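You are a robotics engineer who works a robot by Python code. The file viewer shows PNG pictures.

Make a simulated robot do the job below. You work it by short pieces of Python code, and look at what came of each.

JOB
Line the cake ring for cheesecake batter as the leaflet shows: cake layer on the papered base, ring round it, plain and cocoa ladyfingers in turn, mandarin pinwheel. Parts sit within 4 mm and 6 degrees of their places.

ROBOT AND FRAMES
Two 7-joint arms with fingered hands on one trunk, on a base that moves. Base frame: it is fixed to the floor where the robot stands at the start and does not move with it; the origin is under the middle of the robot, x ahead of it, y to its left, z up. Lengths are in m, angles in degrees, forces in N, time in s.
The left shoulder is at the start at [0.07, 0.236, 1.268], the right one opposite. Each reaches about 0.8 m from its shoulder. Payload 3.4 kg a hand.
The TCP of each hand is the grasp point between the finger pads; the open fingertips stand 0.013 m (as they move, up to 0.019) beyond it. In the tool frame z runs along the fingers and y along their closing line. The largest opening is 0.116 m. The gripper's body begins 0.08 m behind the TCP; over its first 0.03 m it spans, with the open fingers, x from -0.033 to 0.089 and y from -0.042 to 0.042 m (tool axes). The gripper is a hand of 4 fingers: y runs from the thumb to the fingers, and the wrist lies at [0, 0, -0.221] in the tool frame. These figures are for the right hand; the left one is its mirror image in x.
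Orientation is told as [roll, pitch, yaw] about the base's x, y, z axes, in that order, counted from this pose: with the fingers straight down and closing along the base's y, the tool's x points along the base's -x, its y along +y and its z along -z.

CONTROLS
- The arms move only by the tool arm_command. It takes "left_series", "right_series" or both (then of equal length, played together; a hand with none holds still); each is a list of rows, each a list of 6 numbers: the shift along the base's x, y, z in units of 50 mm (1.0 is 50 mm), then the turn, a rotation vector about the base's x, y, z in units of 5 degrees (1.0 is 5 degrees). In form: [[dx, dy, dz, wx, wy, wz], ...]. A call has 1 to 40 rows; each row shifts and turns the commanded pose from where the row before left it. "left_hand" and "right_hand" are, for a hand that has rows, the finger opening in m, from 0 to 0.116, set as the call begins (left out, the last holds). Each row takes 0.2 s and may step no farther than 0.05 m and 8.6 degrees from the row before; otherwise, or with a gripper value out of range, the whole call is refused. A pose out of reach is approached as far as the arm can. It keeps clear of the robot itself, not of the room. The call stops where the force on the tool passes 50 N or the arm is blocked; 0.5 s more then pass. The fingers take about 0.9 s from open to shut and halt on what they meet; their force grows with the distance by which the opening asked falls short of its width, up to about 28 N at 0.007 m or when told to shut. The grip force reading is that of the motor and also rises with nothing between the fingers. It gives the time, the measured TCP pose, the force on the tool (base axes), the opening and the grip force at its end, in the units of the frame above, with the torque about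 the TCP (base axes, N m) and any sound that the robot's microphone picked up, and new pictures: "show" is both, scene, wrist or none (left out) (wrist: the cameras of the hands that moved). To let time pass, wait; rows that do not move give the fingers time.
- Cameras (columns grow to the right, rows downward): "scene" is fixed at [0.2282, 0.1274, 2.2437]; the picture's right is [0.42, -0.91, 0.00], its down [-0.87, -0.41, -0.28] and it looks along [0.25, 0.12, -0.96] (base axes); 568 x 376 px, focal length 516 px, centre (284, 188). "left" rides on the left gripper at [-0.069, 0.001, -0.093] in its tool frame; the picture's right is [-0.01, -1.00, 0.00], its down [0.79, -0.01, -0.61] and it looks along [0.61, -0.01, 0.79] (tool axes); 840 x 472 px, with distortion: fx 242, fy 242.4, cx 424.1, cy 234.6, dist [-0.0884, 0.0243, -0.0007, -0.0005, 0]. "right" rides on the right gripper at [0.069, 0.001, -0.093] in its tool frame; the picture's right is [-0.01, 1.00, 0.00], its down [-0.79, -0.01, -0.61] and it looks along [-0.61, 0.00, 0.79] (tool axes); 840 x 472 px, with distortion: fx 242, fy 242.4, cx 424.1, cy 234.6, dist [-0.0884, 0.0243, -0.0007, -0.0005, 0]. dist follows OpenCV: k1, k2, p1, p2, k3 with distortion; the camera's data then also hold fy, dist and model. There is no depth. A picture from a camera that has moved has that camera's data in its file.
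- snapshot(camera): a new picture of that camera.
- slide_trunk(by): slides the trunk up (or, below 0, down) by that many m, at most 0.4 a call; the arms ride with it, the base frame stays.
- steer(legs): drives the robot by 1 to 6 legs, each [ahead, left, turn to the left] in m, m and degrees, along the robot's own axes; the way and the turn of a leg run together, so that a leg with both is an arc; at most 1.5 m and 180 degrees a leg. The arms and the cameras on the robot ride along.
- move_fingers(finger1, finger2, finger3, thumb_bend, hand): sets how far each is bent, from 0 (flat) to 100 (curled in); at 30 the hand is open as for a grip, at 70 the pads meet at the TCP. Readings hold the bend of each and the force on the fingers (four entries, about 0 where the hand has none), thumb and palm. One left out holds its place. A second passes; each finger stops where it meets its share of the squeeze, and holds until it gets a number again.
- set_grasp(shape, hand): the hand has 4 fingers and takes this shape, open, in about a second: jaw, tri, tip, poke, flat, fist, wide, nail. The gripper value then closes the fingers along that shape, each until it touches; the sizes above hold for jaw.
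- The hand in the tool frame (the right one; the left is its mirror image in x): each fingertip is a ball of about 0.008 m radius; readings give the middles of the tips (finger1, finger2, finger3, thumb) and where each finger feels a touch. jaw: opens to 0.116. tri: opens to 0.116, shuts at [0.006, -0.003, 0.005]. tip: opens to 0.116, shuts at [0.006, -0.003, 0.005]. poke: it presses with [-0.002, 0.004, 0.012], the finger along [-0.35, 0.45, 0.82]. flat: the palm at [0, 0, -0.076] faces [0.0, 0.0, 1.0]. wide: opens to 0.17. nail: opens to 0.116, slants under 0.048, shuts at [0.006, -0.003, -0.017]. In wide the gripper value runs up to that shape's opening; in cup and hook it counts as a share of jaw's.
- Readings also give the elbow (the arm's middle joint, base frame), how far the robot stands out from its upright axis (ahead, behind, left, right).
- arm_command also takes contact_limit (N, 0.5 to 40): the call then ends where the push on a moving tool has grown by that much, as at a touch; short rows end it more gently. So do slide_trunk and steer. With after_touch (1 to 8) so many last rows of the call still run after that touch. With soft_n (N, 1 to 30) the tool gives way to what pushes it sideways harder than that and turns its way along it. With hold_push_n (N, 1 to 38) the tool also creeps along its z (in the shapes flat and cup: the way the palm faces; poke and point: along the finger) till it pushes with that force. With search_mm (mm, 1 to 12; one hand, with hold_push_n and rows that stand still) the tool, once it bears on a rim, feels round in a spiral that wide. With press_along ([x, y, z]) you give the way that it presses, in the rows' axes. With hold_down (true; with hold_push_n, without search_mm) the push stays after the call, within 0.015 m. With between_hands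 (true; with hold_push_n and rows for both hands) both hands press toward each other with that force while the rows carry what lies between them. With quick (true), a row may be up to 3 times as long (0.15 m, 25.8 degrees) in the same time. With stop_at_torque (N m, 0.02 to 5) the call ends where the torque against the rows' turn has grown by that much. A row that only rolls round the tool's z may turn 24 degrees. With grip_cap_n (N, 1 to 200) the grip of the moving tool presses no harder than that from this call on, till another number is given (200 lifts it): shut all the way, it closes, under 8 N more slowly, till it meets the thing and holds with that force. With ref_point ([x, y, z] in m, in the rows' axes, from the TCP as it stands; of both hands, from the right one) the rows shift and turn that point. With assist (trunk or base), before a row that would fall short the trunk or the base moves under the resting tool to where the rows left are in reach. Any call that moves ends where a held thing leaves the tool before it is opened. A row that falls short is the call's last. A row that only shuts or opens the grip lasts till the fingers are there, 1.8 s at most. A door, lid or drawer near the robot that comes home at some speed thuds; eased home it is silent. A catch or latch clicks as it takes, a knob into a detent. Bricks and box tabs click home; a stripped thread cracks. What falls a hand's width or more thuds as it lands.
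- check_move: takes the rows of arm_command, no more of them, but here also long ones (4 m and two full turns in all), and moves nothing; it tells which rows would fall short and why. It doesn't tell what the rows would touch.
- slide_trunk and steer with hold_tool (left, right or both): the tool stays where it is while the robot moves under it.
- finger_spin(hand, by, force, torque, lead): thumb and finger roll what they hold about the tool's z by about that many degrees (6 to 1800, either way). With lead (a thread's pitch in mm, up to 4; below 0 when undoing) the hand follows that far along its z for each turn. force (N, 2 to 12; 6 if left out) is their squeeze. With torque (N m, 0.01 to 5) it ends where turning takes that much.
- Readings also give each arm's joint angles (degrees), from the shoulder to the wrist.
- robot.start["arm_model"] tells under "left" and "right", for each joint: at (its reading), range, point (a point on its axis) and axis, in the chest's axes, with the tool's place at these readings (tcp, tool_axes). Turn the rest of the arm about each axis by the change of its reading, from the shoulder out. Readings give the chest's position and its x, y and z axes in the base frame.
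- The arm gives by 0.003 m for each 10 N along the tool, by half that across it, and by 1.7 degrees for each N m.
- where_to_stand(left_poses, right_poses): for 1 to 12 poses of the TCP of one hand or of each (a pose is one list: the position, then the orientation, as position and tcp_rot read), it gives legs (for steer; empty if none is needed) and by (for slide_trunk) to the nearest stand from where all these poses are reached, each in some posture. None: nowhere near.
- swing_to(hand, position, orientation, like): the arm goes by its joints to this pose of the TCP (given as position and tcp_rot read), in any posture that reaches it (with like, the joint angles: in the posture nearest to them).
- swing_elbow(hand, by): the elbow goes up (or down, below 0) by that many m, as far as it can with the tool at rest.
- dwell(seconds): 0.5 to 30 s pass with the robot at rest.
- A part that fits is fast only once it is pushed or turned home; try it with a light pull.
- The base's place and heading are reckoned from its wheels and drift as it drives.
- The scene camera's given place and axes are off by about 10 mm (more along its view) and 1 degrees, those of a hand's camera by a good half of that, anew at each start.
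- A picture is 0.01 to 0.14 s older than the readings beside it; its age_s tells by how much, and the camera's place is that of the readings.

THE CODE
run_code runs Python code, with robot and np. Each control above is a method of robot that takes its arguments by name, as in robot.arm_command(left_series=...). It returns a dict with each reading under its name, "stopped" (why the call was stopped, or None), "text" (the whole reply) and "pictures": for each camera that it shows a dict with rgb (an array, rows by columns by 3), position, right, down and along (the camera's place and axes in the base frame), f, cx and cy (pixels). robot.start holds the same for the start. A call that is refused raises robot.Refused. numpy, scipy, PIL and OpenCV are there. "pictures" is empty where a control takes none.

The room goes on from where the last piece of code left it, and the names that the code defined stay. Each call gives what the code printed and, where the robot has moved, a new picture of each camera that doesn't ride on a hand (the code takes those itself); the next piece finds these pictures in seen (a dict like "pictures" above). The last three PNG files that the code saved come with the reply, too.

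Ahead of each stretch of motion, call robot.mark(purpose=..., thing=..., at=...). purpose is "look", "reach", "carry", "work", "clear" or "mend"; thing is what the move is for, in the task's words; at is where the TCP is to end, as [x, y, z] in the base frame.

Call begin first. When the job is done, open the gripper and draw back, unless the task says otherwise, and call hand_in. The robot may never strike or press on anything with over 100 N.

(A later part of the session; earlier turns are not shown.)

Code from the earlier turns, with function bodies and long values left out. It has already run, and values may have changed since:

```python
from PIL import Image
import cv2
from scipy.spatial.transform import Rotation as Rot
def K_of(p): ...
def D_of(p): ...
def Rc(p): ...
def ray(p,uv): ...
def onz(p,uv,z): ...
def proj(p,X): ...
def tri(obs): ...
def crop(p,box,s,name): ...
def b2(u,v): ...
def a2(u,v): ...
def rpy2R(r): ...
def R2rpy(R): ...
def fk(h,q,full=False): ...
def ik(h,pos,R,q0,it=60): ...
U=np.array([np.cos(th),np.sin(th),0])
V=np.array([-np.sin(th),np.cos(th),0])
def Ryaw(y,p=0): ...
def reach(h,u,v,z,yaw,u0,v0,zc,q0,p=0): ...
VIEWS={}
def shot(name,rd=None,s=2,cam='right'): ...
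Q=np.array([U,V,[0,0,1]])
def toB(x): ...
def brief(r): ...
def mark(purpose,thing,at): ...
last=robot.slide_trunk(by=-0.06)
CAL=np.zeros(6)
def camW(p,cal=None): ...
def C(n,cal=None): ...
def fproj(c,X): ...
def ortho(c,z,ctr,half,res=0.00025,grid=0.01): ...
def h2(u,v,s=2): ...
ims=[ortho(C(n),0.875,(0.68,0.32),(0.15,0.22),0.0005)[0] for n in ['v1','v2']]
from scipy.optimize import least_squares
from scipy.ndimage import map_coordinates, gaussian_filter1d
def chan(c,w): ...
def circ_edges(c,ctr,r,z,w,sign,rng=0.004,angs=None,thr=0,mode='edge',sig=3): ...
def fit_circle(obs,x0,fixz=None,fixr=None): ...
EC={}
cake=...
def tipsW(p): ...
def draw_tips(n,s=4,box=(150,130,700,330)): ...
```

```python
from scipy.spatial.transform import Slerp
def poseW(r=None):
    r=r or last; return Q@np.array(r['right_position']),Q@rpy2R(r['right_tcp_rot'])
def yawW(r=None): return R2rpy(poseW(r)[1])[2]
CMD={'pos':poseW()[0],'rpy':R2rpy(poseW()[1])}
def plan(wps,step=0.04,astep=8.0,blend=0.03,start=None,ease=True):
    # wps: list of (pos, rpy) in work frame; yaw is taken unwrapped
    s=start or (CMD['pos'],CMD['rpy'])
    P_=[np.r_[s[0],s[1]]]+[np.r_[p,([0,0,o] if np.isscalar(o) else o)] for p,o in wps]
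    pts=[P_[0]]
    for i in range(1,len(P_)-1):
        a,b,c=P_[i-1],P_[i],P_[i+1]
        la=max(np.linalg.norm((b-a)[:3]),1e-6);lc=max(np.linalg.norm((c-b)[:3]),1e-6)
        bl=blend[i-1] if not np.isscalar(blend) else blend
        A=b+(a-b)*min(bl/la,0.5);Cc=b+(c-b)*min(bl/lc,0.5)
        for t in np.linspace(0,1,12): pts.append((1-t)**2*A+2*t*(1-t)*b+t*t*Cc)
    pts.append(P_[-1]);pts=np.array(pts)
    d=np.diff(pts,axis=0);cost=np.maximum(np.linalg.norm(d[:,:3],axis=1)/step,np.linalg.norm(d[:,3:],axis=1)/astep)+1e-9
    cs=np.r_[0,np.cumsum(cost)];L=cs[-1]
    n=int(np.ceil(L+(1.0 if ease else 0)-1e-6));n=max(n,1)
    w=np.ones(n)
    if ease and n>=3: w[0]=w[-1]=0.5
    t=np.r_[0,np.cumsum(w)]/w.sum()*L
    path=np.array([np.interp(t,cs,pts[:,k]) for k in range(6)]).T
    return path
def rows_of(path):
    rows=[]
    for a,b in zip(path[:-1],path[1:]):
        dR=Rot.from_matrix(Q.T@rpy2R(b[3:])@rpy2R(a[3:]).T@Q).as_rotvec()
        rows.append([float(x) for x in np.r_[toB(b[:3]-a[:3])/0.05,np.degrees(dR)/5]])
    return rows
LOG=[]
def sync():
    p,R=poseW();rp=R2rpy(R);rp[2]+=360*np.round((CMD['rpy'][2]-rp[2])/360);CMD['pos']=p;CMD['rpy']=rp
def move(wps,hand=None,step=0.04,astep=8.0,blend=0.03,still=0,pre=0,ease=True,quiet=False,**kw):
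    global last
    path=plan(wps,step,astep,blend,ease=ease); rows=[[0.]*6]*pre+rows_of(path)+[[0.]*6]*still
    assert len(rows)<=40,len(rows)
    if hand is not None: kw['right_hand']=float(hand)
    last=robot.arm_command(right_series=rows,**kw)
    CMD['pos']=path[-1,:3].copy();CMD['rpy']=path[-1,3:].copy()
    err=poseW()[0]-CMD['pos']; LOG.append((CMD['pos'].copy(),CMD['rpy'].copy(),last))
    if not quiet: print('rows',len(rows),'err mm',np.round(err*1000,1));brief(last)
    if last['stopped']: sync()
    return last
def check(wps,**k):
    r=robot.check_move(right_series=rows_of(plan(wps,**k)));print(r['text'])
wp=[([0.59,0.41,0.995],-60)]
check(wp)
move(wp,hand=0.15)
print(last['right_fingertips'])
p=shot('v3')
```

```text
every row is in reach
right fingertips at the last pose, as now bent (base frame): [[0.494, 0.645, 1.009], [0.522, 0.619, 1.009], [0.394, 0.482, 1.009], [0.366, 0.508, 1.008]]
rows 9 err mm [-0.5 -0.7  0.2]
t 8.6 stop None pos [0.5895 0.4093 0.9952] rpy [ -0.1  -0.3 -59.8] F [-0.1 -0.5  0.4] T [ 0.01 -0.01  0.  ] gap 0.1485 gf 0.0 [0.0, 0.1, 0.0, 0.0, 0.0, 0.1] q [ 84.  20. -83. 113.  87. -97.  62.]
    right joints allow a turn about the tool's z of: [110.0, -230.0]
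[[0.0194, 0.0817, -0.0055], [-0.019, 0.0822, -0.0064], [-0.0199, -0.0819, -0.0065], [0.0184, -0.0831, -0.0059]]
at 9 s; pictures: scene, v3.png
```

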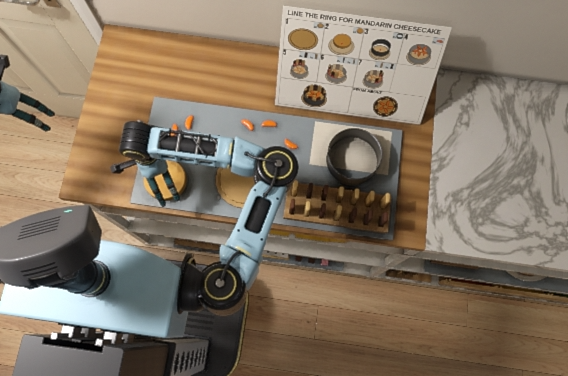

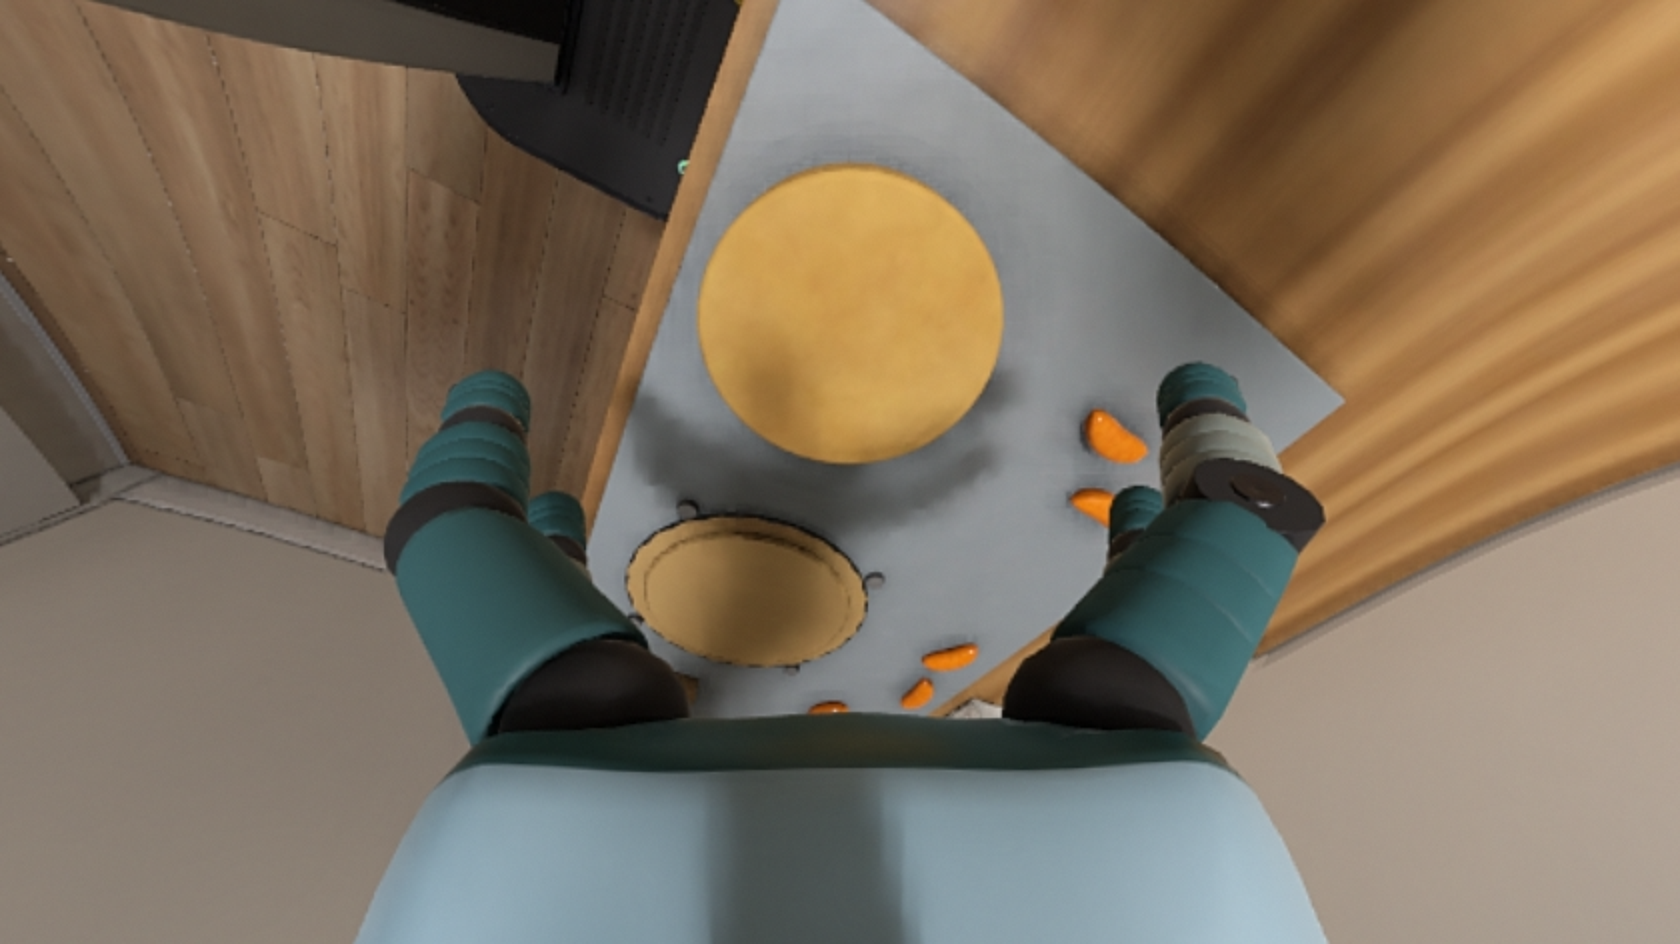

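```python
def line_edges(c,A,B,w,sign,rng=0.005,n=40,thr=0,sig=3):
    A=np.array(A,float);B=np.array(B,float);t=(B-A)/np.linalg.norm(B-A);nrm=np.array([-t[1],t[0],0]);I=chan(c,w);out=[]
    ss=np.linspace(-rng,rng,61)
    for a in np.linspace(0,1,n):
        X=A+a*(B-A)+ss[:,None]*nrm
        Xc=(X-c['position'])@Rc(c)
        if Xc[:,2].min()<0.02: continue
        uv=fproj(c,X)
        if uv[:,0].min()<1 or uv[:,1].min()<1 or uv[:,0].max()>838 or uv[:,1].max()>352: continue
        m=uv[30].round().astype(int)
        if handmask(c)[m[1],m[0]]: continue
        g=sign*gaussian_filter1d(map_coordinates(I,[uv[:,1],uv[:,0]],order=1),sig,order=1,mode='nearest');i=np.argmax(g)
        if i<2 or i>58 or g[i]<thr: continue
        d=0.5*(g[i-1]-g[i+1])/(g[i-1]-2*g[i]+g[i+1]);out.append(uv[i]+d*(uv[i+1]-uv[i-1])/2)
    return np.array(out).reshape(-1,2)
_hm={}
def handmask(c):
    k=id(c['rgb'])
    if k not in _hm:
        I=c['rgb'].astype(int);m=((I[...,1]-I[...,0]>14)&(I.max(2)<125))|(I.max(2)<45)
        m=cv2.morphologyEx(m.astype(np.uint8),cv2.MORPH_OPEN,np.ones((5,5),np.uint8))
        _hm[k]=cv2.dilate(m,np.ones((15,15),np.uint8))>0
    return _hm[k]
def nohand(c,uv):
    if len(uv)==0: return uv.reshape(-1,2)
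    m=uv.round().astype(int);return uv[~handmask(c)[m[:,1],m[:,0]]]
PAR={'cake':np.array([0.593,0.4106,0.055,0.918]),'paper':np.array([0.634,0.198,0.080,0.881]),'mat':np.array([0.0,0.501,0.842,0.521,0.877])}
OBS=[] # (view, kind, name, uv)
def add_circ(n,name,w,sign,rng,angs=None,thr=0.5,mode='edge',wt=1):
    c=CV(n);x=PAR[name];uv=nohand(c,circ_edges(c,x[:2],x[2],x[3],w,sign,rng,angs,thr,mode))
    OBS[:]=[o for o in OBS if not(o[0]==n and o[2]==name)]
    if len(uv): OBS.append((n,'circ',name,uv,wt))
    return len(uv)
def add_mat(n,rng=0.006,which='LBF'):
    c=CV(n);th,vl,ub,uf,z=PAR['mat'];Rz=Rot.from_euler('z',th).as_matrix();out=[]
    f=lambda u,v:Rz@np.array([u-0.63,v-0.2,0])+[0.63,0.2,z]
    for nm,A,B,sg in [('L',f(uf+.005,vl),f(ub-.005,vl),1),('B',f(ub,vl-.005),f(ub,0.05),1),('F',f(uf,vl-0.005),f(uf,-0.2),-1),('R',f(uf+.005,vl-0.72),f(ub-.005,vl-0.72),-1)]:
        if nm not in which: continue
        uv=line_edges(c,A,B,[1,0,-1],sg,rng,thr=0.8)
        OBS[:]=[o for o in OBS if not(o[0]==n and o[2]=='mat'+nm)]
        if len(uv)>3: OBS.append((n,'line','mat'+nm,uv,0.6))
        out.append(len(uv))
    return out
DV={}
def CV(n,cal=None,dv=None):
    c=C(n,cal);dv=DV.get(n,np.zeros(6)) if dv is None else dv
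    Rr=Rot.from_rotvec(dv[:3]).as_matrix();T=Q@VIEWS[n]['tcp']
    c['position']=T+Rr@(c['position']-T)+dv[3:]
    for k in('right','down','along'): c[k]=Rr@c[k]
    return c
def nrays(c,uv):
    n=cv2.undistortPointsIter(np.array(uv,float).reshape(-1,1,2),K_of(c),D_of(c),None,None,(3,100,1e-9)).reshape(-1,2);return np.c_[n,np.ones(len(n))]
def plane_res(c,nr,kind,name,par):
    x=par['mat'] if kind=='line' else par[name];z=x[-1]
    d=nr@Rc(c).T;X=c['position']+d*((z-c['position'][2])/d[:,2:3])
    if kind=='circ': return np.linalg.norm(X[:,:2]-x[:2],axis=1)-x[2]
    th=x[0];du=X[:,0]-0.63;dv=X[:,1]-0.2;u=np.cos(th)*du+np.sin(th)*dv+0.63;v=-np.sin(th)*du+np.cos(th)*dv+0.2
    return {'L':v-x[1],'B':u-x[2],'F':u-x[3],'R':v-(x[1]-0.72)}[name[-1]]
def BA(extra=None,sp=0.0005,sr=0.1,verbose=True,views=None):
    global CAL
    obs=[o for o in OBS if views is None or o[0] in views]
    vs=sorted({o[0] for o in obs});names=[k for k in PAR if any(o[2]==k or (k=='mat' and o[1]=='line') for o in obs)]
    pre=[]
    for n,kind,name,uv,wt in obs:
        c=CV(n);nr=nrays(c,uv)
        if kind=='pt': pre.append((nr,None));continue
        r0=plane_res(c,nr,kind,name,PAR);gx=plane_res(c,nrays(c,uv+[.5,0]),kind,name,PAR)-r0;gy=plane_res(c,nrays(c,uv+[0,.5]),kind,name,PAR)-r0
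        pre.append((nr,2*np.hypot(gx,gy)))
    x0=np.concatenate([CAL]+[DV.get(n,np.zeros(6)) for n in vs]+[PAR[k] for k in names])
    def un(x):
        dv={n:x[6+6*i:12+6*i] for i,n in enumerate(vs)};j=6+6*len(vs);par=dict(PAR)
        for k in names: par[k]=x[j:j+len(PAR[k])];j+=len(PAR[k])
        return x[:6],dv,par
    def f(x,split=False):
        cal,dv,par=un(x);cs={n:CV(n,cal,dv[n]) for n in vs};res=[]
        for (n,kind,name,uv,wt),(nr,sc_) in zip(obs,pre):
            r=(fproj(cs[n],par[name])-uv).ravel() if kind=='pt' else plane_res(cs[n],nr,kind,name,par)/sc_
            res.append(r if split else wt*np.sign(r)*np.sqrt(2*np.log1p((r/0.5)**2/2)))
        if split: return res
        res.append(cal/np.r_[[np.radians(0.6)]*3,0.005,0.005,0.008])
        for n in vs: res.append(dv[n]/np.r_[[np.radians(sr)]*3,[sp]*3])
        if extra: res.append(np.array(extra(cal,par)))
        return np.concatenate(res)
    s=least_squares(f,x0,x_scale=0.001,max_nfev=40)
    cal,dv,par=un(s.x);CAL=cal.copy();DV.update({k:v.copy() for k,v in dv.items()});PAR.update({k:v.copy() for k,v in par.items()})
    cov=np.linalg.pinv(s.jac.T@s.jac);sd=np.sqrt(np.diag(cov))
    if verbose:
        print('CAL deg',np.degrees(CAL[:3]).round(2),'mm',(CAL[3:]*1000).round(1),'sd',np.degrees(sd[:3]).round(2),(sd[3:6]*1000).round(1))
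        for n in vs: print(n,np.degrees(DV[n][:3]).round(2),(DV[n][3:]*1000).round(1))
        j=6+6*len(vs)
        for k in names: print(k,PAR[k],'sd mm',(sd[j:j+len(PAR[k])]*1000).round(1));j+=len(PAR[k])
        print([(o[0],o[2],len(o[3]),round(float(np.median(np.abs(r))),2)) for o,r in zip(obs,f(s.x,True))])
def add_pt(n,name,uv,wt=1.5):
    OBS[:]=[o for o in OBS if not(o[0]==n and o[2]==name)];OBS.append((n,'pt',name,np.array(uv,float).reshape(1,2),wt))
for k,a,b,c_ in [('pinFR',(429,113),(343,113),None),('pinFL',(638,105),(596,105),(687,511)),('pinBL',(678,314),(652,347),(875,580)),('pinBR',(513,319),(463,353),None)]:
    PAR[k]=tri([(C('v1'),h2(*a)),(C('v2'),h2(*b))])[0];add_pt('v1',k,h2(*a));add_pt('v2',k,h2(*b))
    if c_: add_pt('v3',k,h2(*c_))
for it in range(3):
    for n in ['v1','v2','v3']:
        g=0.008 if it==0 else 0.004
        angs=None
        if n=='v3': angs=np.arange(-200,80,4)
        add_circ(n,'cake',[1,0,-1],-1,g,angs);add_circ(n,'paper',[1,0,-1],-1,g,wt=0.6);add_mat(n,g)
    BA(verbose=it==2)
def draw_obs(n,s=2):
    im=cv2.resize(VIEWS[n]['rgb'],None,fx=s,fy=s,interpolation=cv2.INTER_CUBIC)
    for o in OBS:
        if o[0]==n:
            for uv in o[3]: cv2.circle(im,tuple(int(round((x+.5)*s-.5)) for x in uv),1,(255,0,0),-1)
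    return im
Image.fromarray(np.vstack([draw_obs('v2')[:720],draw_obs('v3')[:720]])).save('a.png')
```

```text
CAL deg [-0.09  0.27  0.15] mm [ 0.2 -1.8 -3.4] sd [0.13 0.37 0.48] [1.1 3.9 5.2]
v1 [-0.03 -0.05 -0.05] [ 0.2  0.1 -0.1]
v2 [0.03 0.05 0.05] [-0.2 -0.1 -0. ]
v3 [-0. -0.  0.] [0.  0.  0.1]
cake [0.5904 0.4128 0.0553 0.9207] sd mm [0.8 0.9 0.3 6.5]
paper [0.631  0.2015 0.0812 0.8826] sd mm [2.7 1.7 0.5 6.6]
mat [0.0017 0.5029 0.841  0.5207 0.8794] sd mm [10.4  0.8  3.1  2.8  6.7]
pinFR [0.5672 0.1393 0.8842] sd mm [3.3 3.8 7.7]
pinFL [0.5671 0.2671 0.8859] sd mm [2.  1.6 6.6]
pinBL [0.6939 0.2648 0.8817] sd mm [2.1 1.6 6.7]
pinBR [0.6909 0.1446 0.8906] sd mm [3.8 4.7 8.4]
[('v1', 'pinFR', 1, 0.14), ('v2', 'pinFR', 1, 0.11), ('v1', 'pinFL', 1, 0.12), ('v2', 'pinFL', 1, 0.09), ('v3', 'pinFL', 1, 0.13), ('v1', 'pinBL', 1, 0.09), ('v2', 'pinBL', 1, 0.32), ('v3', 'pinBL', 1, 0.25), ('v1', 'pinBR', 1, 0.16), ('v2', 'pinBR', 1, 0.14), ('v1', 'cake', 78, 0.08), ('v1', 'paper', 83, 0.31), ('v1', 'matL', 40, 0.19), ('v1', 'matB', 25, 0.12), ('v2', 'cake', 61, 0.06), ('v2', 'paper', 90, 0.35), ('v2', 'matL', 39, 0.12), ('v2', 'matB', 31, 0.13), ('v3', 'cake', 70, 0.08), ('v3', 'paper', 81, 0.21), ('v3', 'matL', 36, 0.12), ('v3', 'matB', 10, 0.21), ('v3', 'matF', 15, 0.16)]
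at 9 s; pictures: a.png
```

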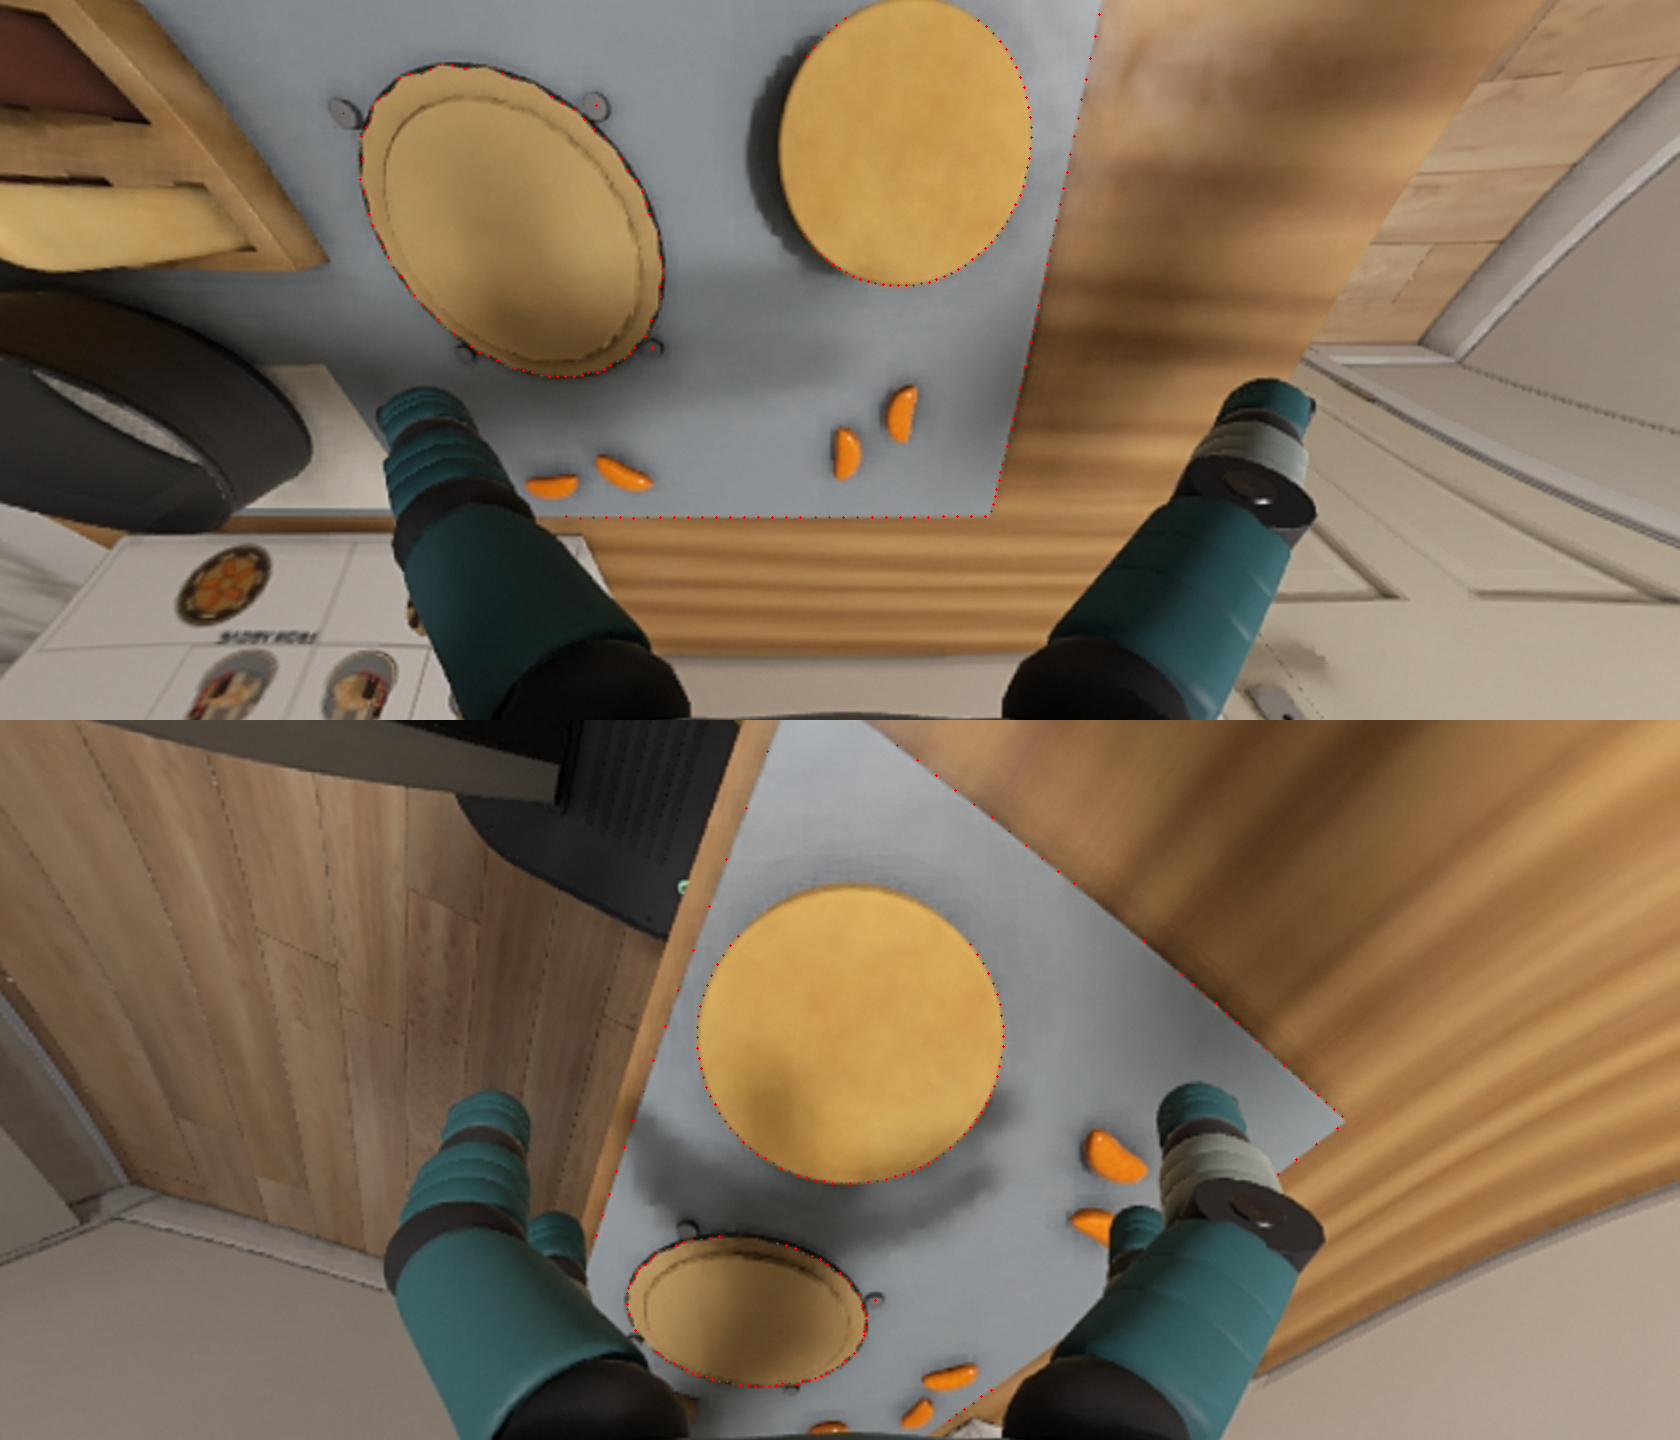

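```python
ck=PAR['cake']
mark('reach','cake layer',[ck[0],ck[1],0.915])
move([([ck[0]+0.0003,ck[1]+0.0005,0.915],-60)],hand=0.135,step=0.03)
p=shot('v4',s=0)
def grip(w,cap=None,n=1,**kw):
    global last
    if cap is not None: kw['grip_cap_n']=cap
    last=robot.arm_command(right_series=[[0.]*6]*n,right_hand=float(w),**kw);brief(last);print('tips',last['right_fingertips'])
    return last
grip(0.09,cap=9)
p=shot('v5')
```

```text
rows 4 err mm [-0.2 -0.1 -0.1]
t 10.0 stop None pos [0.5905 0.4132 0.9149] rpy [ -0.2  -0.3 -59.7] F [ 0.4 -0.2  0.2] T [-0.01 -0.03  0.02] gap 0.132 gf 0.1 [0.1, 0.1, 0.0, 0.1, 0.0, 0.0] q [ 78.  20. -92. 111.  77. -89.  61.]
    right joints allow a turn about the tool's z of: [120.0, -230.0]
t 11.1 stop None pos [0.5909 0.4136 0.9149] rpy [ -0.2  -0.3 -59.8] F [ 0.9 -0.5  1.9] T [-0.03  0.01 -0.05] gap 0.1059 gf 8.9 [10.2, 10.8, 10.2, 0.0, 10.2, 0.0] q [ 78.  20. -92. 111.  77. -89.  61.]
    right_touch: [[0.0165, 0.0513, -0.0138], [-0.0171, 0.053, -0.0138], [-0.0174, -0.0535, -0.0133], [0.0161, -0.053, -0.0141]]
    right joints allow a turn about the tool's z of: [120.0, -230.0]
tips [[0.0196, 0.0613, 0.005], [-0.0192, 0.0613, 0.0055], [-0.0189, -0.0602, 0.0056], [0.0188, -0.0611, 0.0039]]
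at 11 s; pictures: scene, v5.png
```

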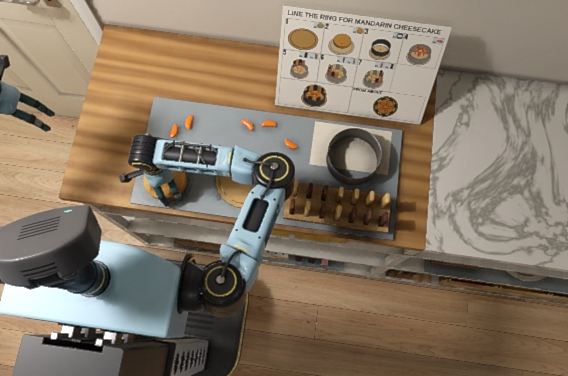

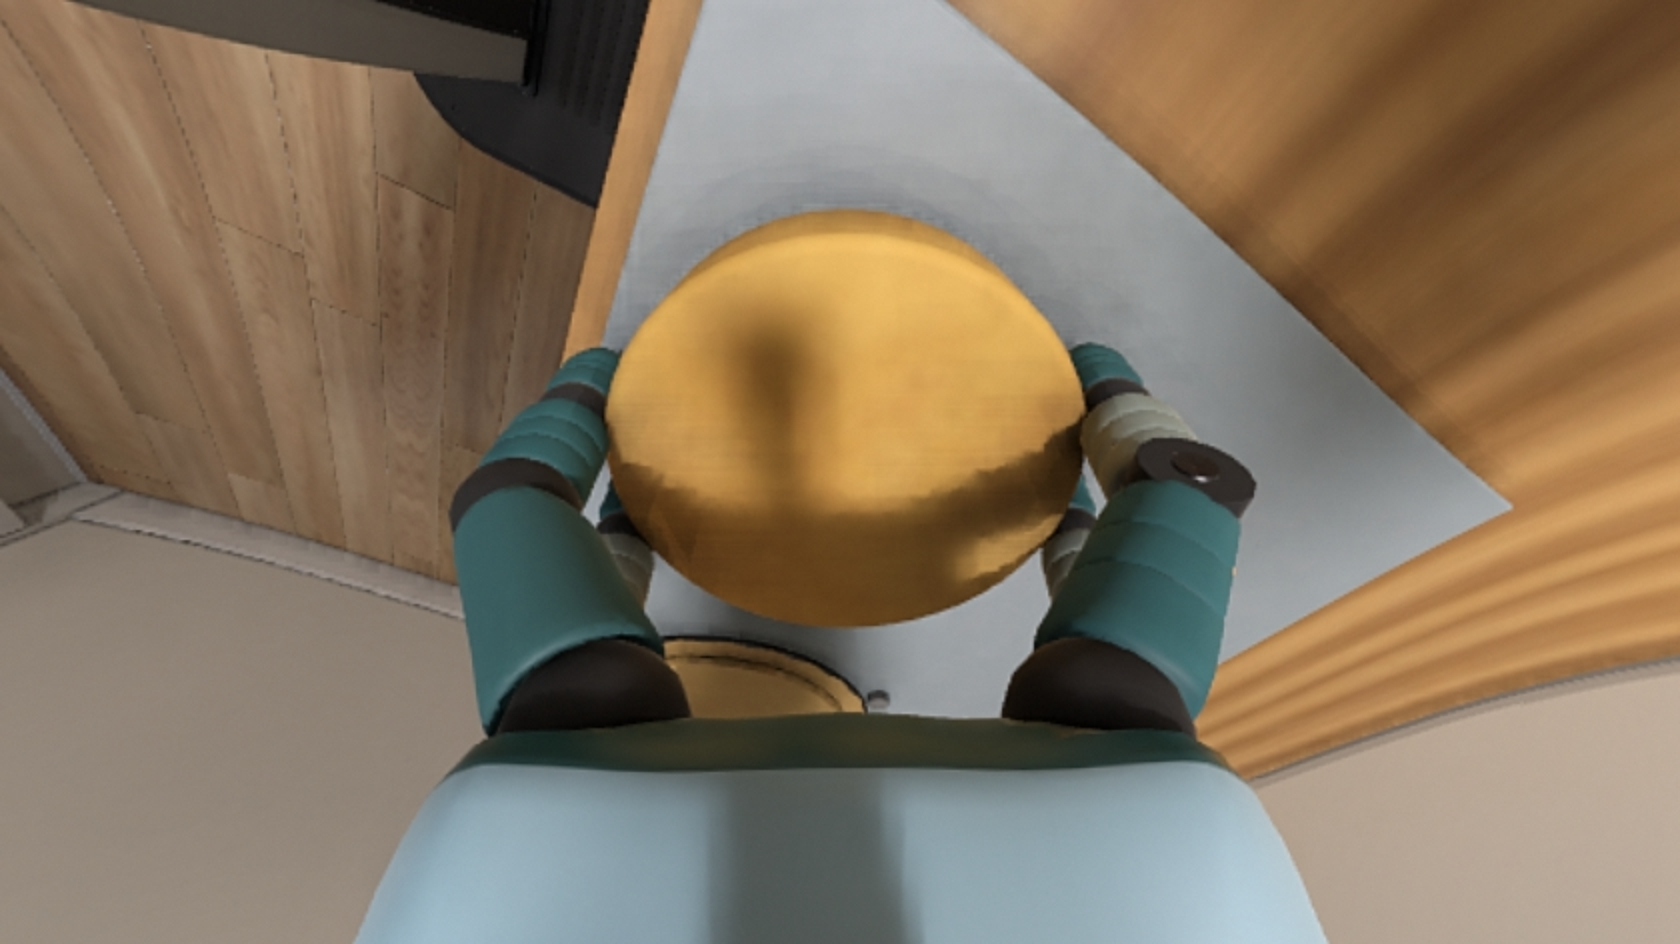

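```python
ex=lambda cal,par:[(par['cake'][3]-0.929)/0.001,(par['mat'][3]-par['mat'][2]+0.32)/0.001]
BA(ex,verbose=False)
for it in range(2):
    add_circ('v4','cake',[1,0,-1],-1,0.003,np.arange(-160,45,4));add_mat('v4',0.004)
    BA(ex,verbose=it==1)
b=PAR['paper']
mark('carry','cake layer',[b[0],b[1],0.924])
p0=CMD['pos']
move([([p0[0],p0[1],0.965],-60),([b[0],b[1],0.965],0),([b[0],b[1],0.945],0)],step=0.035,blend=0.025)
print(last['right_fingertips'])
p=shot('v6')
```

```text
CAL deg [-0.06  0.24  0.15] mm [ 0.9  2.7 -8.2] sd [0.12 0.37 0.47] [1.  1.  1.1]
v1 [-0.01 -0.07 -0.05] [ 0.2  0.1 -0.2]
v2 [0.04 0.03 0.05] [-0.2 -0.1  0.1]
v3 [ 0.03 -0.01  0.02] [-0.1  0.3  0.8]
v4 [ 0.    0.05 -0.03] [ 0.1 -0.3 -0.7]
cake [0.5909 0.4132 0.0549 0.9288] sd mm [0.7 0.8 0.2 1. ]
paper [0.6313 0.2029 0.0808 0.8905] sd mm [2.6 1.1 0.3 1.3]
mat [0.0012 0.5031 0.8406 0.5214 0.8871] sd mm [10.4  0.6  2.7  2.7  1.2]
pinFR [0.5678 0.141  0.8921] sd mm [3.2 3.5 4.1]
pinFL [0.5678 0.2683 0.8941] sd mm [2.  1.3 1.5]
pinBL [0.6939 0.2659 0.8897] sd mm [2.1 1.2 1.6]
pinBR [0.691  0.1461 0.8985] sd mm [3.8 4.4 5.3]
[('v1', 'pinFR', 1, 0.13), ('v2', 'pinFR', 1, 0.11), ('v1', 'pinFL', 1, 0.11), ('v2', 'pinFL', 1, 0.09), ('v3', 'pinFL', 1, 0.15), ('v1', 'pinBL', 1, 0.09), ('v2', 'pinBL', 1, 0.32), ('v3', 'pinBL', 1, 0.25), ('v1', 'pinBR', 1, 0.16), ('v2', 'pinBR', 1, 0.13), ('v1', 'cake', 78, 0.1), ('v1', 'paper', 83, 0.32), ('v1', 'matL', 40, 0.19), ('v1', 'matB', 25, 0.16), ('v2', 'cake', 61, 0.07), ('v2', 'paper', 90, 0.35), ('v2', 'matL', 39, 0.13), ('v2', 'matB', 31, 0.09), ('v3', 'cake', 70, 0.07), ('v3', 'paper', 81, 0.2), ('v3', 'matL', 36, 0.14), ('v3', 'matB', 10, 0.22), ('v3', 'matF', 15, 0.12), ('v4', 'cake', 43, 0.13), ('v4', 'matL', 34, 0.08), ('v4', 'matB', 10, 0.09), ('v4', 'matF',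 7, 0.16)]
rows 10 err mm [ 0.2 -0.9 -2. ]
t 14.0 stop None pos [0.6315 0.202  0.943 ] rpy [-0.1  0.1 -0. ] F [-0.4  0.4 -0.3] T [0.   0.   0.01] gap 0.106 gf 9.0 [10.9, 11.3, 11.2, 0.0, 10.9, 0.0] q [ 80.  62. -87. 123.  82. -88. -28.]
    right_touch: [[0.0165, 0.0519, -0.0141], [-0.0172, 0.0524, -0.0138], [-0.0175, -0.0533, -0.0129], [0.0162, -0.0523, -0.014]]
    right joints allow a turn about the tool's z of: [200.0, -140.0]
[[0.0186, 0.0595, 0.0051], [-0.0192, 0.0613, 0.0055], [-0.0189, -0.0602, 0.0056], [0.0188, -0.0611, 0.0039]]
at 14 s; pictures: scene, v6.png
```

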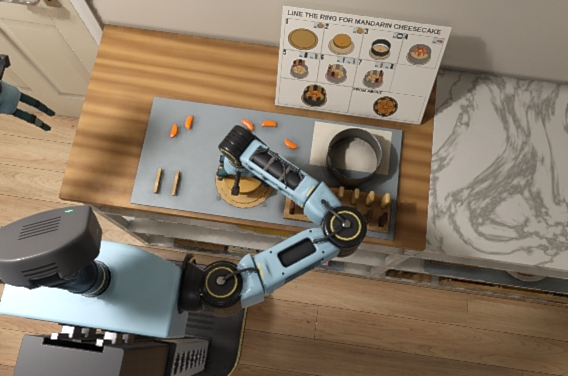

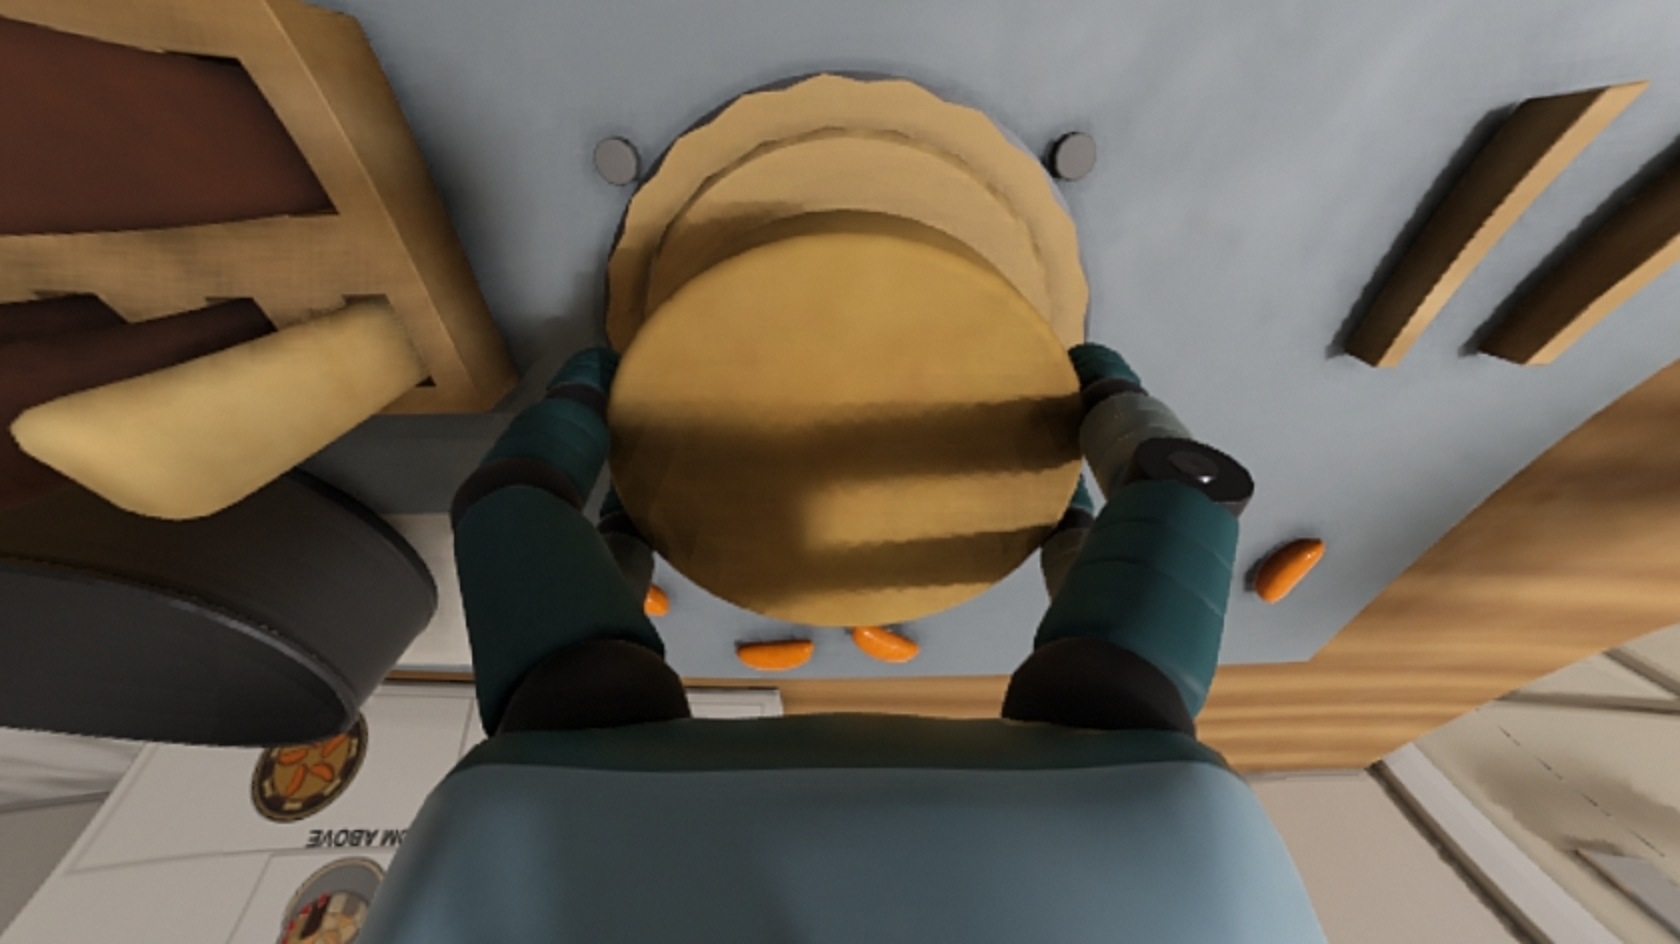

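```python
add_pt('v6','pinFR',h2(615,160));add_pt('v6','pinFL',h2(1075,156))
ex=lambda cal,par:[(par['cake'][3]-0.929)/0.001,(par['mat'][3]-par['mat'][2]+0.32)/0.001]+[(par[k][2]-par['pinFL'][2])/0.0003 for k in('pinFR','pinBL','pinBR')]
for it in range(2):
    add_circ('v6','paper',[1,0,-1],-1,0.005,np.arange(92,270,2),wt=0.6);add_mat('v6',0.006,'LB')
    BA(ex,verbose=it==1)
c=CV('v6');T=Q@VIEWS['v6']['tcp']
top=np.array([T[0],T[1],0.055,T[2]+0.014])
uv=nohand(c,circ_edges(c,top[:2],top[2],top[3],[1,0,-1],-1,0.003,np.r_[np.arange(-50,50,2),np.arange(100,122,2),np.arange(238,260,2)],thr=0.5))
r=fit_circle([(c,uv)],top,fixr=PAR['cake'][2]);print('top in hand',r,r[0][:2]-T[:2],r[0][3]-T[2])
for n in ['v4','v5']:
    c_=CV(n);
    uv=circ_edges(c_,PAR['cake'][:2],0.055,0.907,[1,0,-1],-1,0.004,np.arange(90,150,2),thr=0.5)
    for z in [0.902,0.906,0.91]: print(n,z,np.median(np.linalg.norm(onz(c_,uv,z)[:,:2]-PAR['cake'][:2],axis=1)))
print('rail bottom',onz(c,h2(1345,353),PAR['mat'][4]),onz(c,h2(1480,352),PAR['mat'][4]))
for z in [0.9,0.905,0.91]: print('rail top',onz(c,h2(1376,366),z),onz(c,h2(1394,366),z))
im,tp=ortho(c,PAR['paper'][3],PAR['paper'][:2],0.1,0.0002)
x,y=tp(*PAR['paper'][:2])
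for rr in [0.0808,0.070]: cv2.circle(im,(int(x),int(y)),int(rr/0.0002),(255,0,0),1)
Image.fromarray(im).save('a.png')
crop(VIEWS['v6'],(280,20,560,200),6,'b.png')
```

```text
CAL deg [-0.16  0.18  0.26] mm [ 1.   1.9 -8.2] sd [0.09 0.14 0.17] [0.8 0.8 1. ]
v1 [ 0.01 -0.05 -0.04] [ 0.2  0.3 -0.3]
v2 [0.07 0.05 0.06] [-0.2  0.1  0.2]
v3 [ 0.03 -0.03  0.03] [-0.1  0.3  0.9]
v4 [ 0.01  0.03 -0.03] [ 0.1 -0.3 -0.4]
v6 [-0.09 -0.04 -0.03] [-0.  -0.4 -0.3]
cake [0.5907 0.4137 0.0548 0.9289] sd mm [0.5 0.6 0.1 1. ]
paper [0.6304 0.2044 0.0804 0.8916] sd mm [0.9 0.7 0.2 1.1]
mat [-0.0008  0.5032  0.8394  0.521   0.8876] sd mm [3.5 0.6 1.  0.9 1.1]
pinFR [0.5671 0.1417 0.8916] sd mm [1.1 1.  1.2]
pinFL [0.5673 0.268  0.8916] sd mm [0.7 0.8 1.1]
pinBL [0.6925 0.2673 0.8916] sd mm [0.8 0.7 1.2]
pinBR [0.6926 0.1413 0.8917] sd mm [1.1 0.9 1.2]
[('v1', 'pinFR', 1, 0.14), ('v2', 'pinFR', 1, 0.14), ('v1', 'pinFL', 1, 0.24), ('v2', 'pinFL', 1, 0.06), ('v3', 'pinFL', 1, 0.5), ('v1', 'pinBL', 1, 0.06), ('v2', 'pinBL', 1, 0.36), ('v3', 'pinBL', 1, 0.4), ('v1', 'pinBR', 1, 0.22), ('v2', 'pinBR', 1, 0.18), ('v1', 'cake', 78, 0.09), ('v1', 'paper', 83, 0.33), ('v1', 'matL', 40, 0.19), ('v1', 'matB', 25, 0.15), ('v2', 'cake', 61, 0.06), ('v2', 'paper', 90, 0.34), ('v2', 'matL', 39, 0.15), ('v2', 'matB', 31, 0.09), ('v3', 'cake', 70, 0.08), ('v3', 'paper', 81, 0.2), ('v3', 'matL', 36, 0.13), ('v3', 'matB', 10, 0.13), ('v3', 'matF', 15, 0.16), ('v4', 'cake', 43, 0.14), ('v4', 'matL', 34, 0.09), ('v4', 'matB', 10, 0.1), ('v4', 'matF', 7, 0.18), ('v6', 'pinFR', 1, 0.05), ('v6', 'pinFL', 1, 0.03), ('v6', 'paper', 74, 0.97), ('v6', 'matL', 25, 0.09), ('v6', 'matB', 21, 0.13)]
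top in hand (array([0.6283, 0.2039, 0.0548, 0.958 ]), np.float64(0.06346130142418152), 46) [-0.0031  0.0019] 0.014980715681395806
v4 0.902 0.05496757643944543
v4 0.906 0.055478227621725565
v4 0.91 0.055989995279962665
v5 0.902 0.05477705951154379
v5 0.906 0.05536577705299662
v5 0.91 0.05587000380473313
rail bottom [0.6262 0.388  0.8876] [0.6263 0.4389 0.8876]
rail top [0.6256 0.388  0.9   ] [0.6256 0.3946 0.9   ]
rail top [0.6233 0.3817 0.905 ] [0.6233 0.388  0.905 ]
rail top [0.6209 0.3753 0.91  ] [0.6209 0.3814 0.91  ]
at 14 s; pictures: a.png, b.png
```

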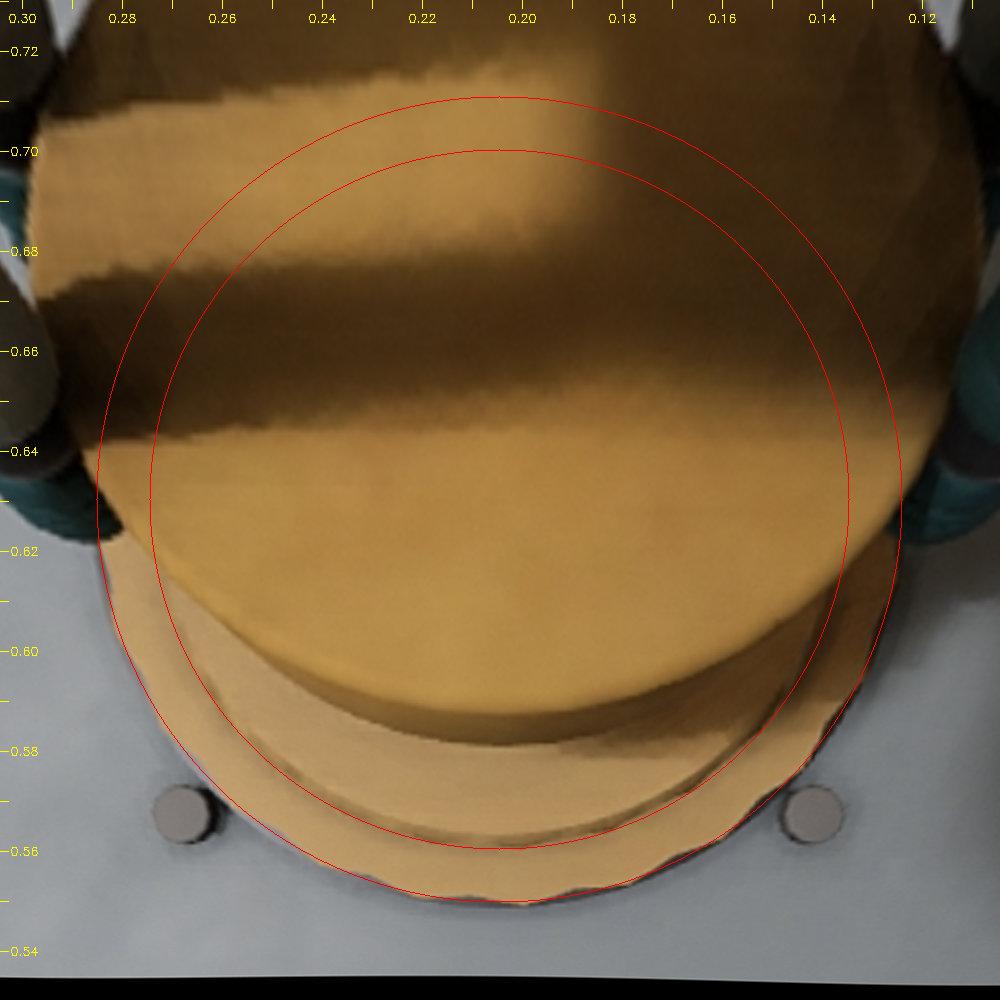

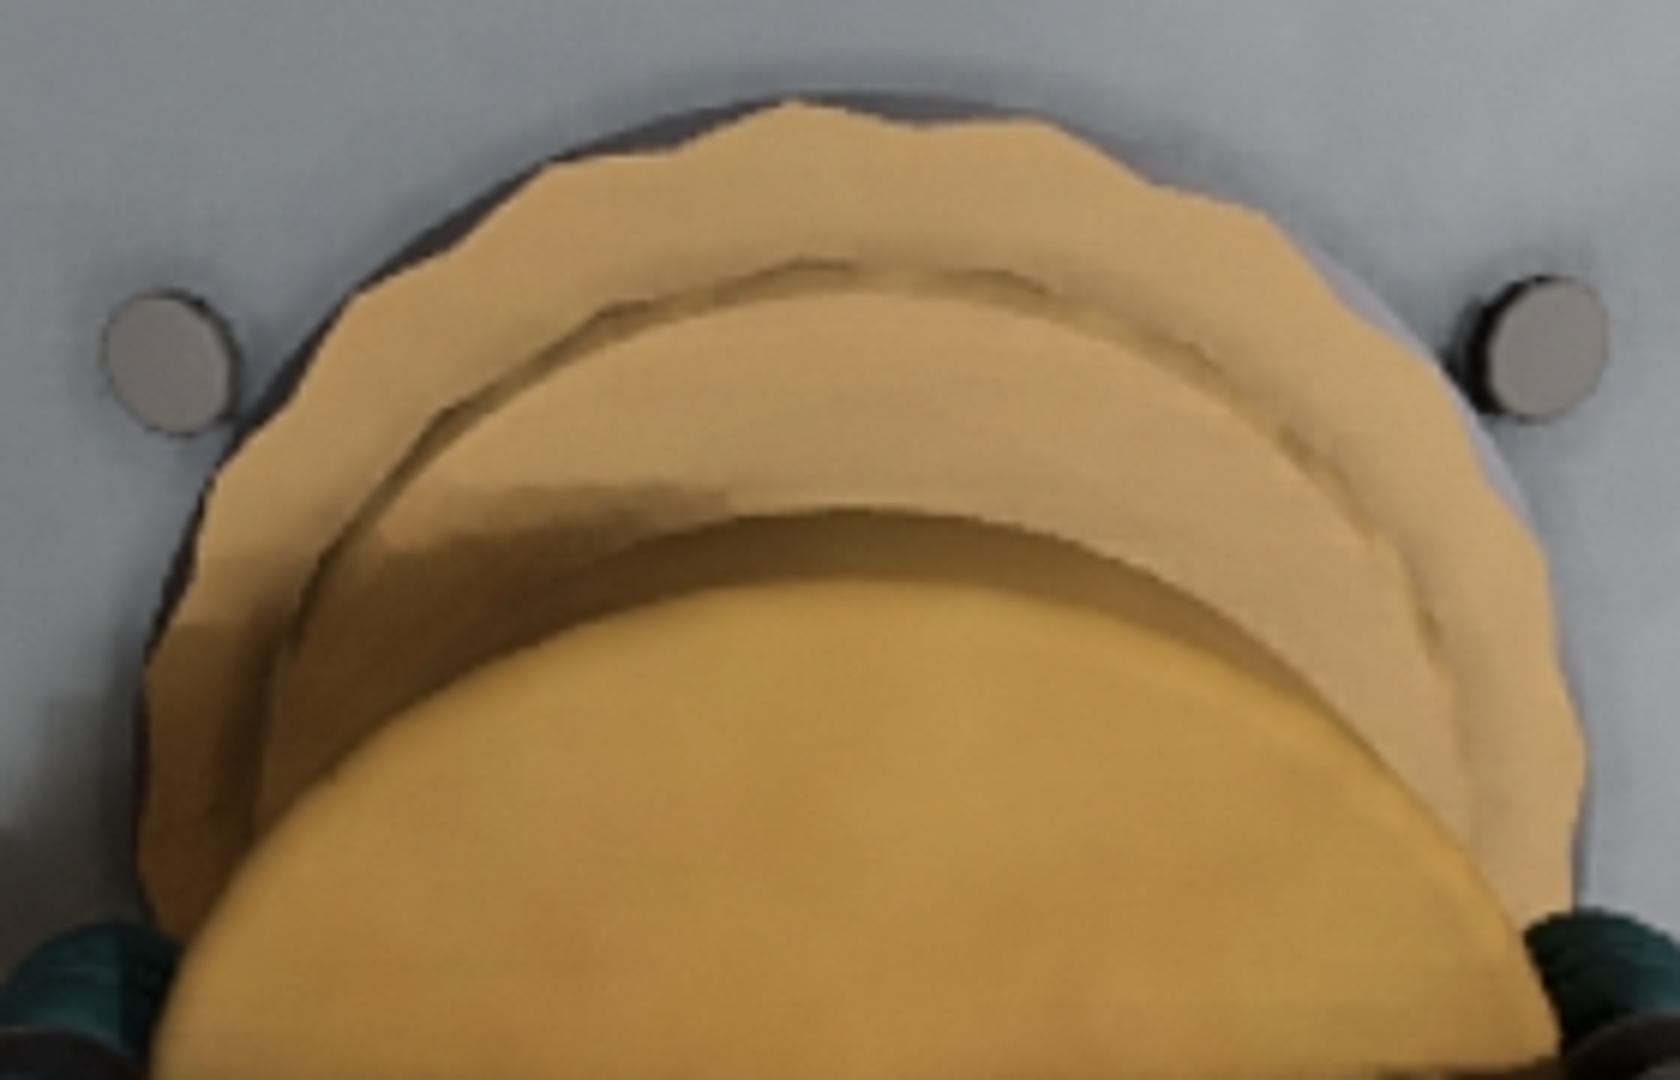

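```python
def overlay(c,circs,box,s,name=None,pts=None):
    im=cv2.resize(c['rgb'],None,fx=s,fy=s,interpolation=cv2.INTER_CUBIC)
    a=np.radians(np.arange(0,360,3))
    for x in circs:
        for uv in fproj(c,np.c_[x[0]+x[2]*np.cos(a),x[1]+x[2]*np.sin(a),np.full(len(a),x[3])]): cv2.circle(im,tuple(int(round((q+.5)*s-.5)) for q in uv),1,(255,0,0),-1)
    if pts is not None:
        for uv in pts: cv2.circle(im,tuple(int(round((q+.5)*s-.5)) for q in uv),1,(0,255,255),-1)
    im=im[box[1]*s:box[3]*s,box[0]*s:box[2]*s]
    if name: Image.fromarray(im).save(name)
    return im
c=CV('v6');T=Q@VIEWS['v6']['tcp']+DV['v6'][3:]
top=np.array([T[0],T[1],0.0548,T[2]+0.014])
uvf=circ_edges(c,top[:2],top[2],top[3],[1,0,-1],-1,0.006,np.arange(-45,45,2),thr=0.4)
uvn=circ_edges(c,top[:2],top[2],top[3],[1,1,0],-1,0.003,np.arange(150,210,2),thr=0.4)
uvs=circ_edges(c,top[:2],top[2],top[3],[1,0,-1],-1,0.004,np.r_[np.arange(70,120,3),np.arange(240,290,3)],thr=0.8)
uv=np.r_[uvf,uvn,uvs]
r=fit_circle([(c,uv)],top,fixr=0.0548);print(r,r[0][:2]-T[:2],r[0][3]-T[2]);top=r[0]
uvb=circ_edges(c,top[:2],top[2],top[3]-0.029,[1,1,1],1,0.003,np.arange(135,200,2),thr=0.4)
for dz in [0.024,0.026,0.028,0.030]: print(dz,np.median(np.linalg.norm(onz(c,uvb,top[3]-dz)[:,:2]-top[:2],axis=1)))
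# raised disc
PAR['disc']=np.array([0.6304,0.2044,0.0665,0.8945])
uvd=circ_edges(c,PAR['disc'][:2],0.0665,0.8945,[1,1,1],-1,0.002,np.arange(120,250,2),thr=0.15)
for z in [0.893,0.895,0.897]: print(fit_circle([(c,uvd)],PAR['disc'],fixz=z))
overlay(c,[top,top-[0,0,0,0.029]],(280,20,570,330),4,'a.png',np.r_[uv,uvb,uvd]);
```

```text
(array([0.6301, 0.2043, 0.0548, 0.9567]), np.float64(0.09692840344781989), 101) [-0.0013  0.0027] 0.014002195373937654
0.024 0.055142983778856396
0.026 0.054905141139516125
0.028 0.05470574559827395
0.03 0.054445698045367696
(array([0.6318, 0.2046, 0.0684, 0.893 ]), np.float64(0.10821220126464026), 65)
(array([0.6308, 0.2047, 0.0675, 0.895 ]), np.float64(0.10698349478215075), 65)
(array([0.6299, 0.2047, 0.0666, 0.897 ]), np.float64(0.10571048374313774), 65)
at 14 s; pictures: a.png
```

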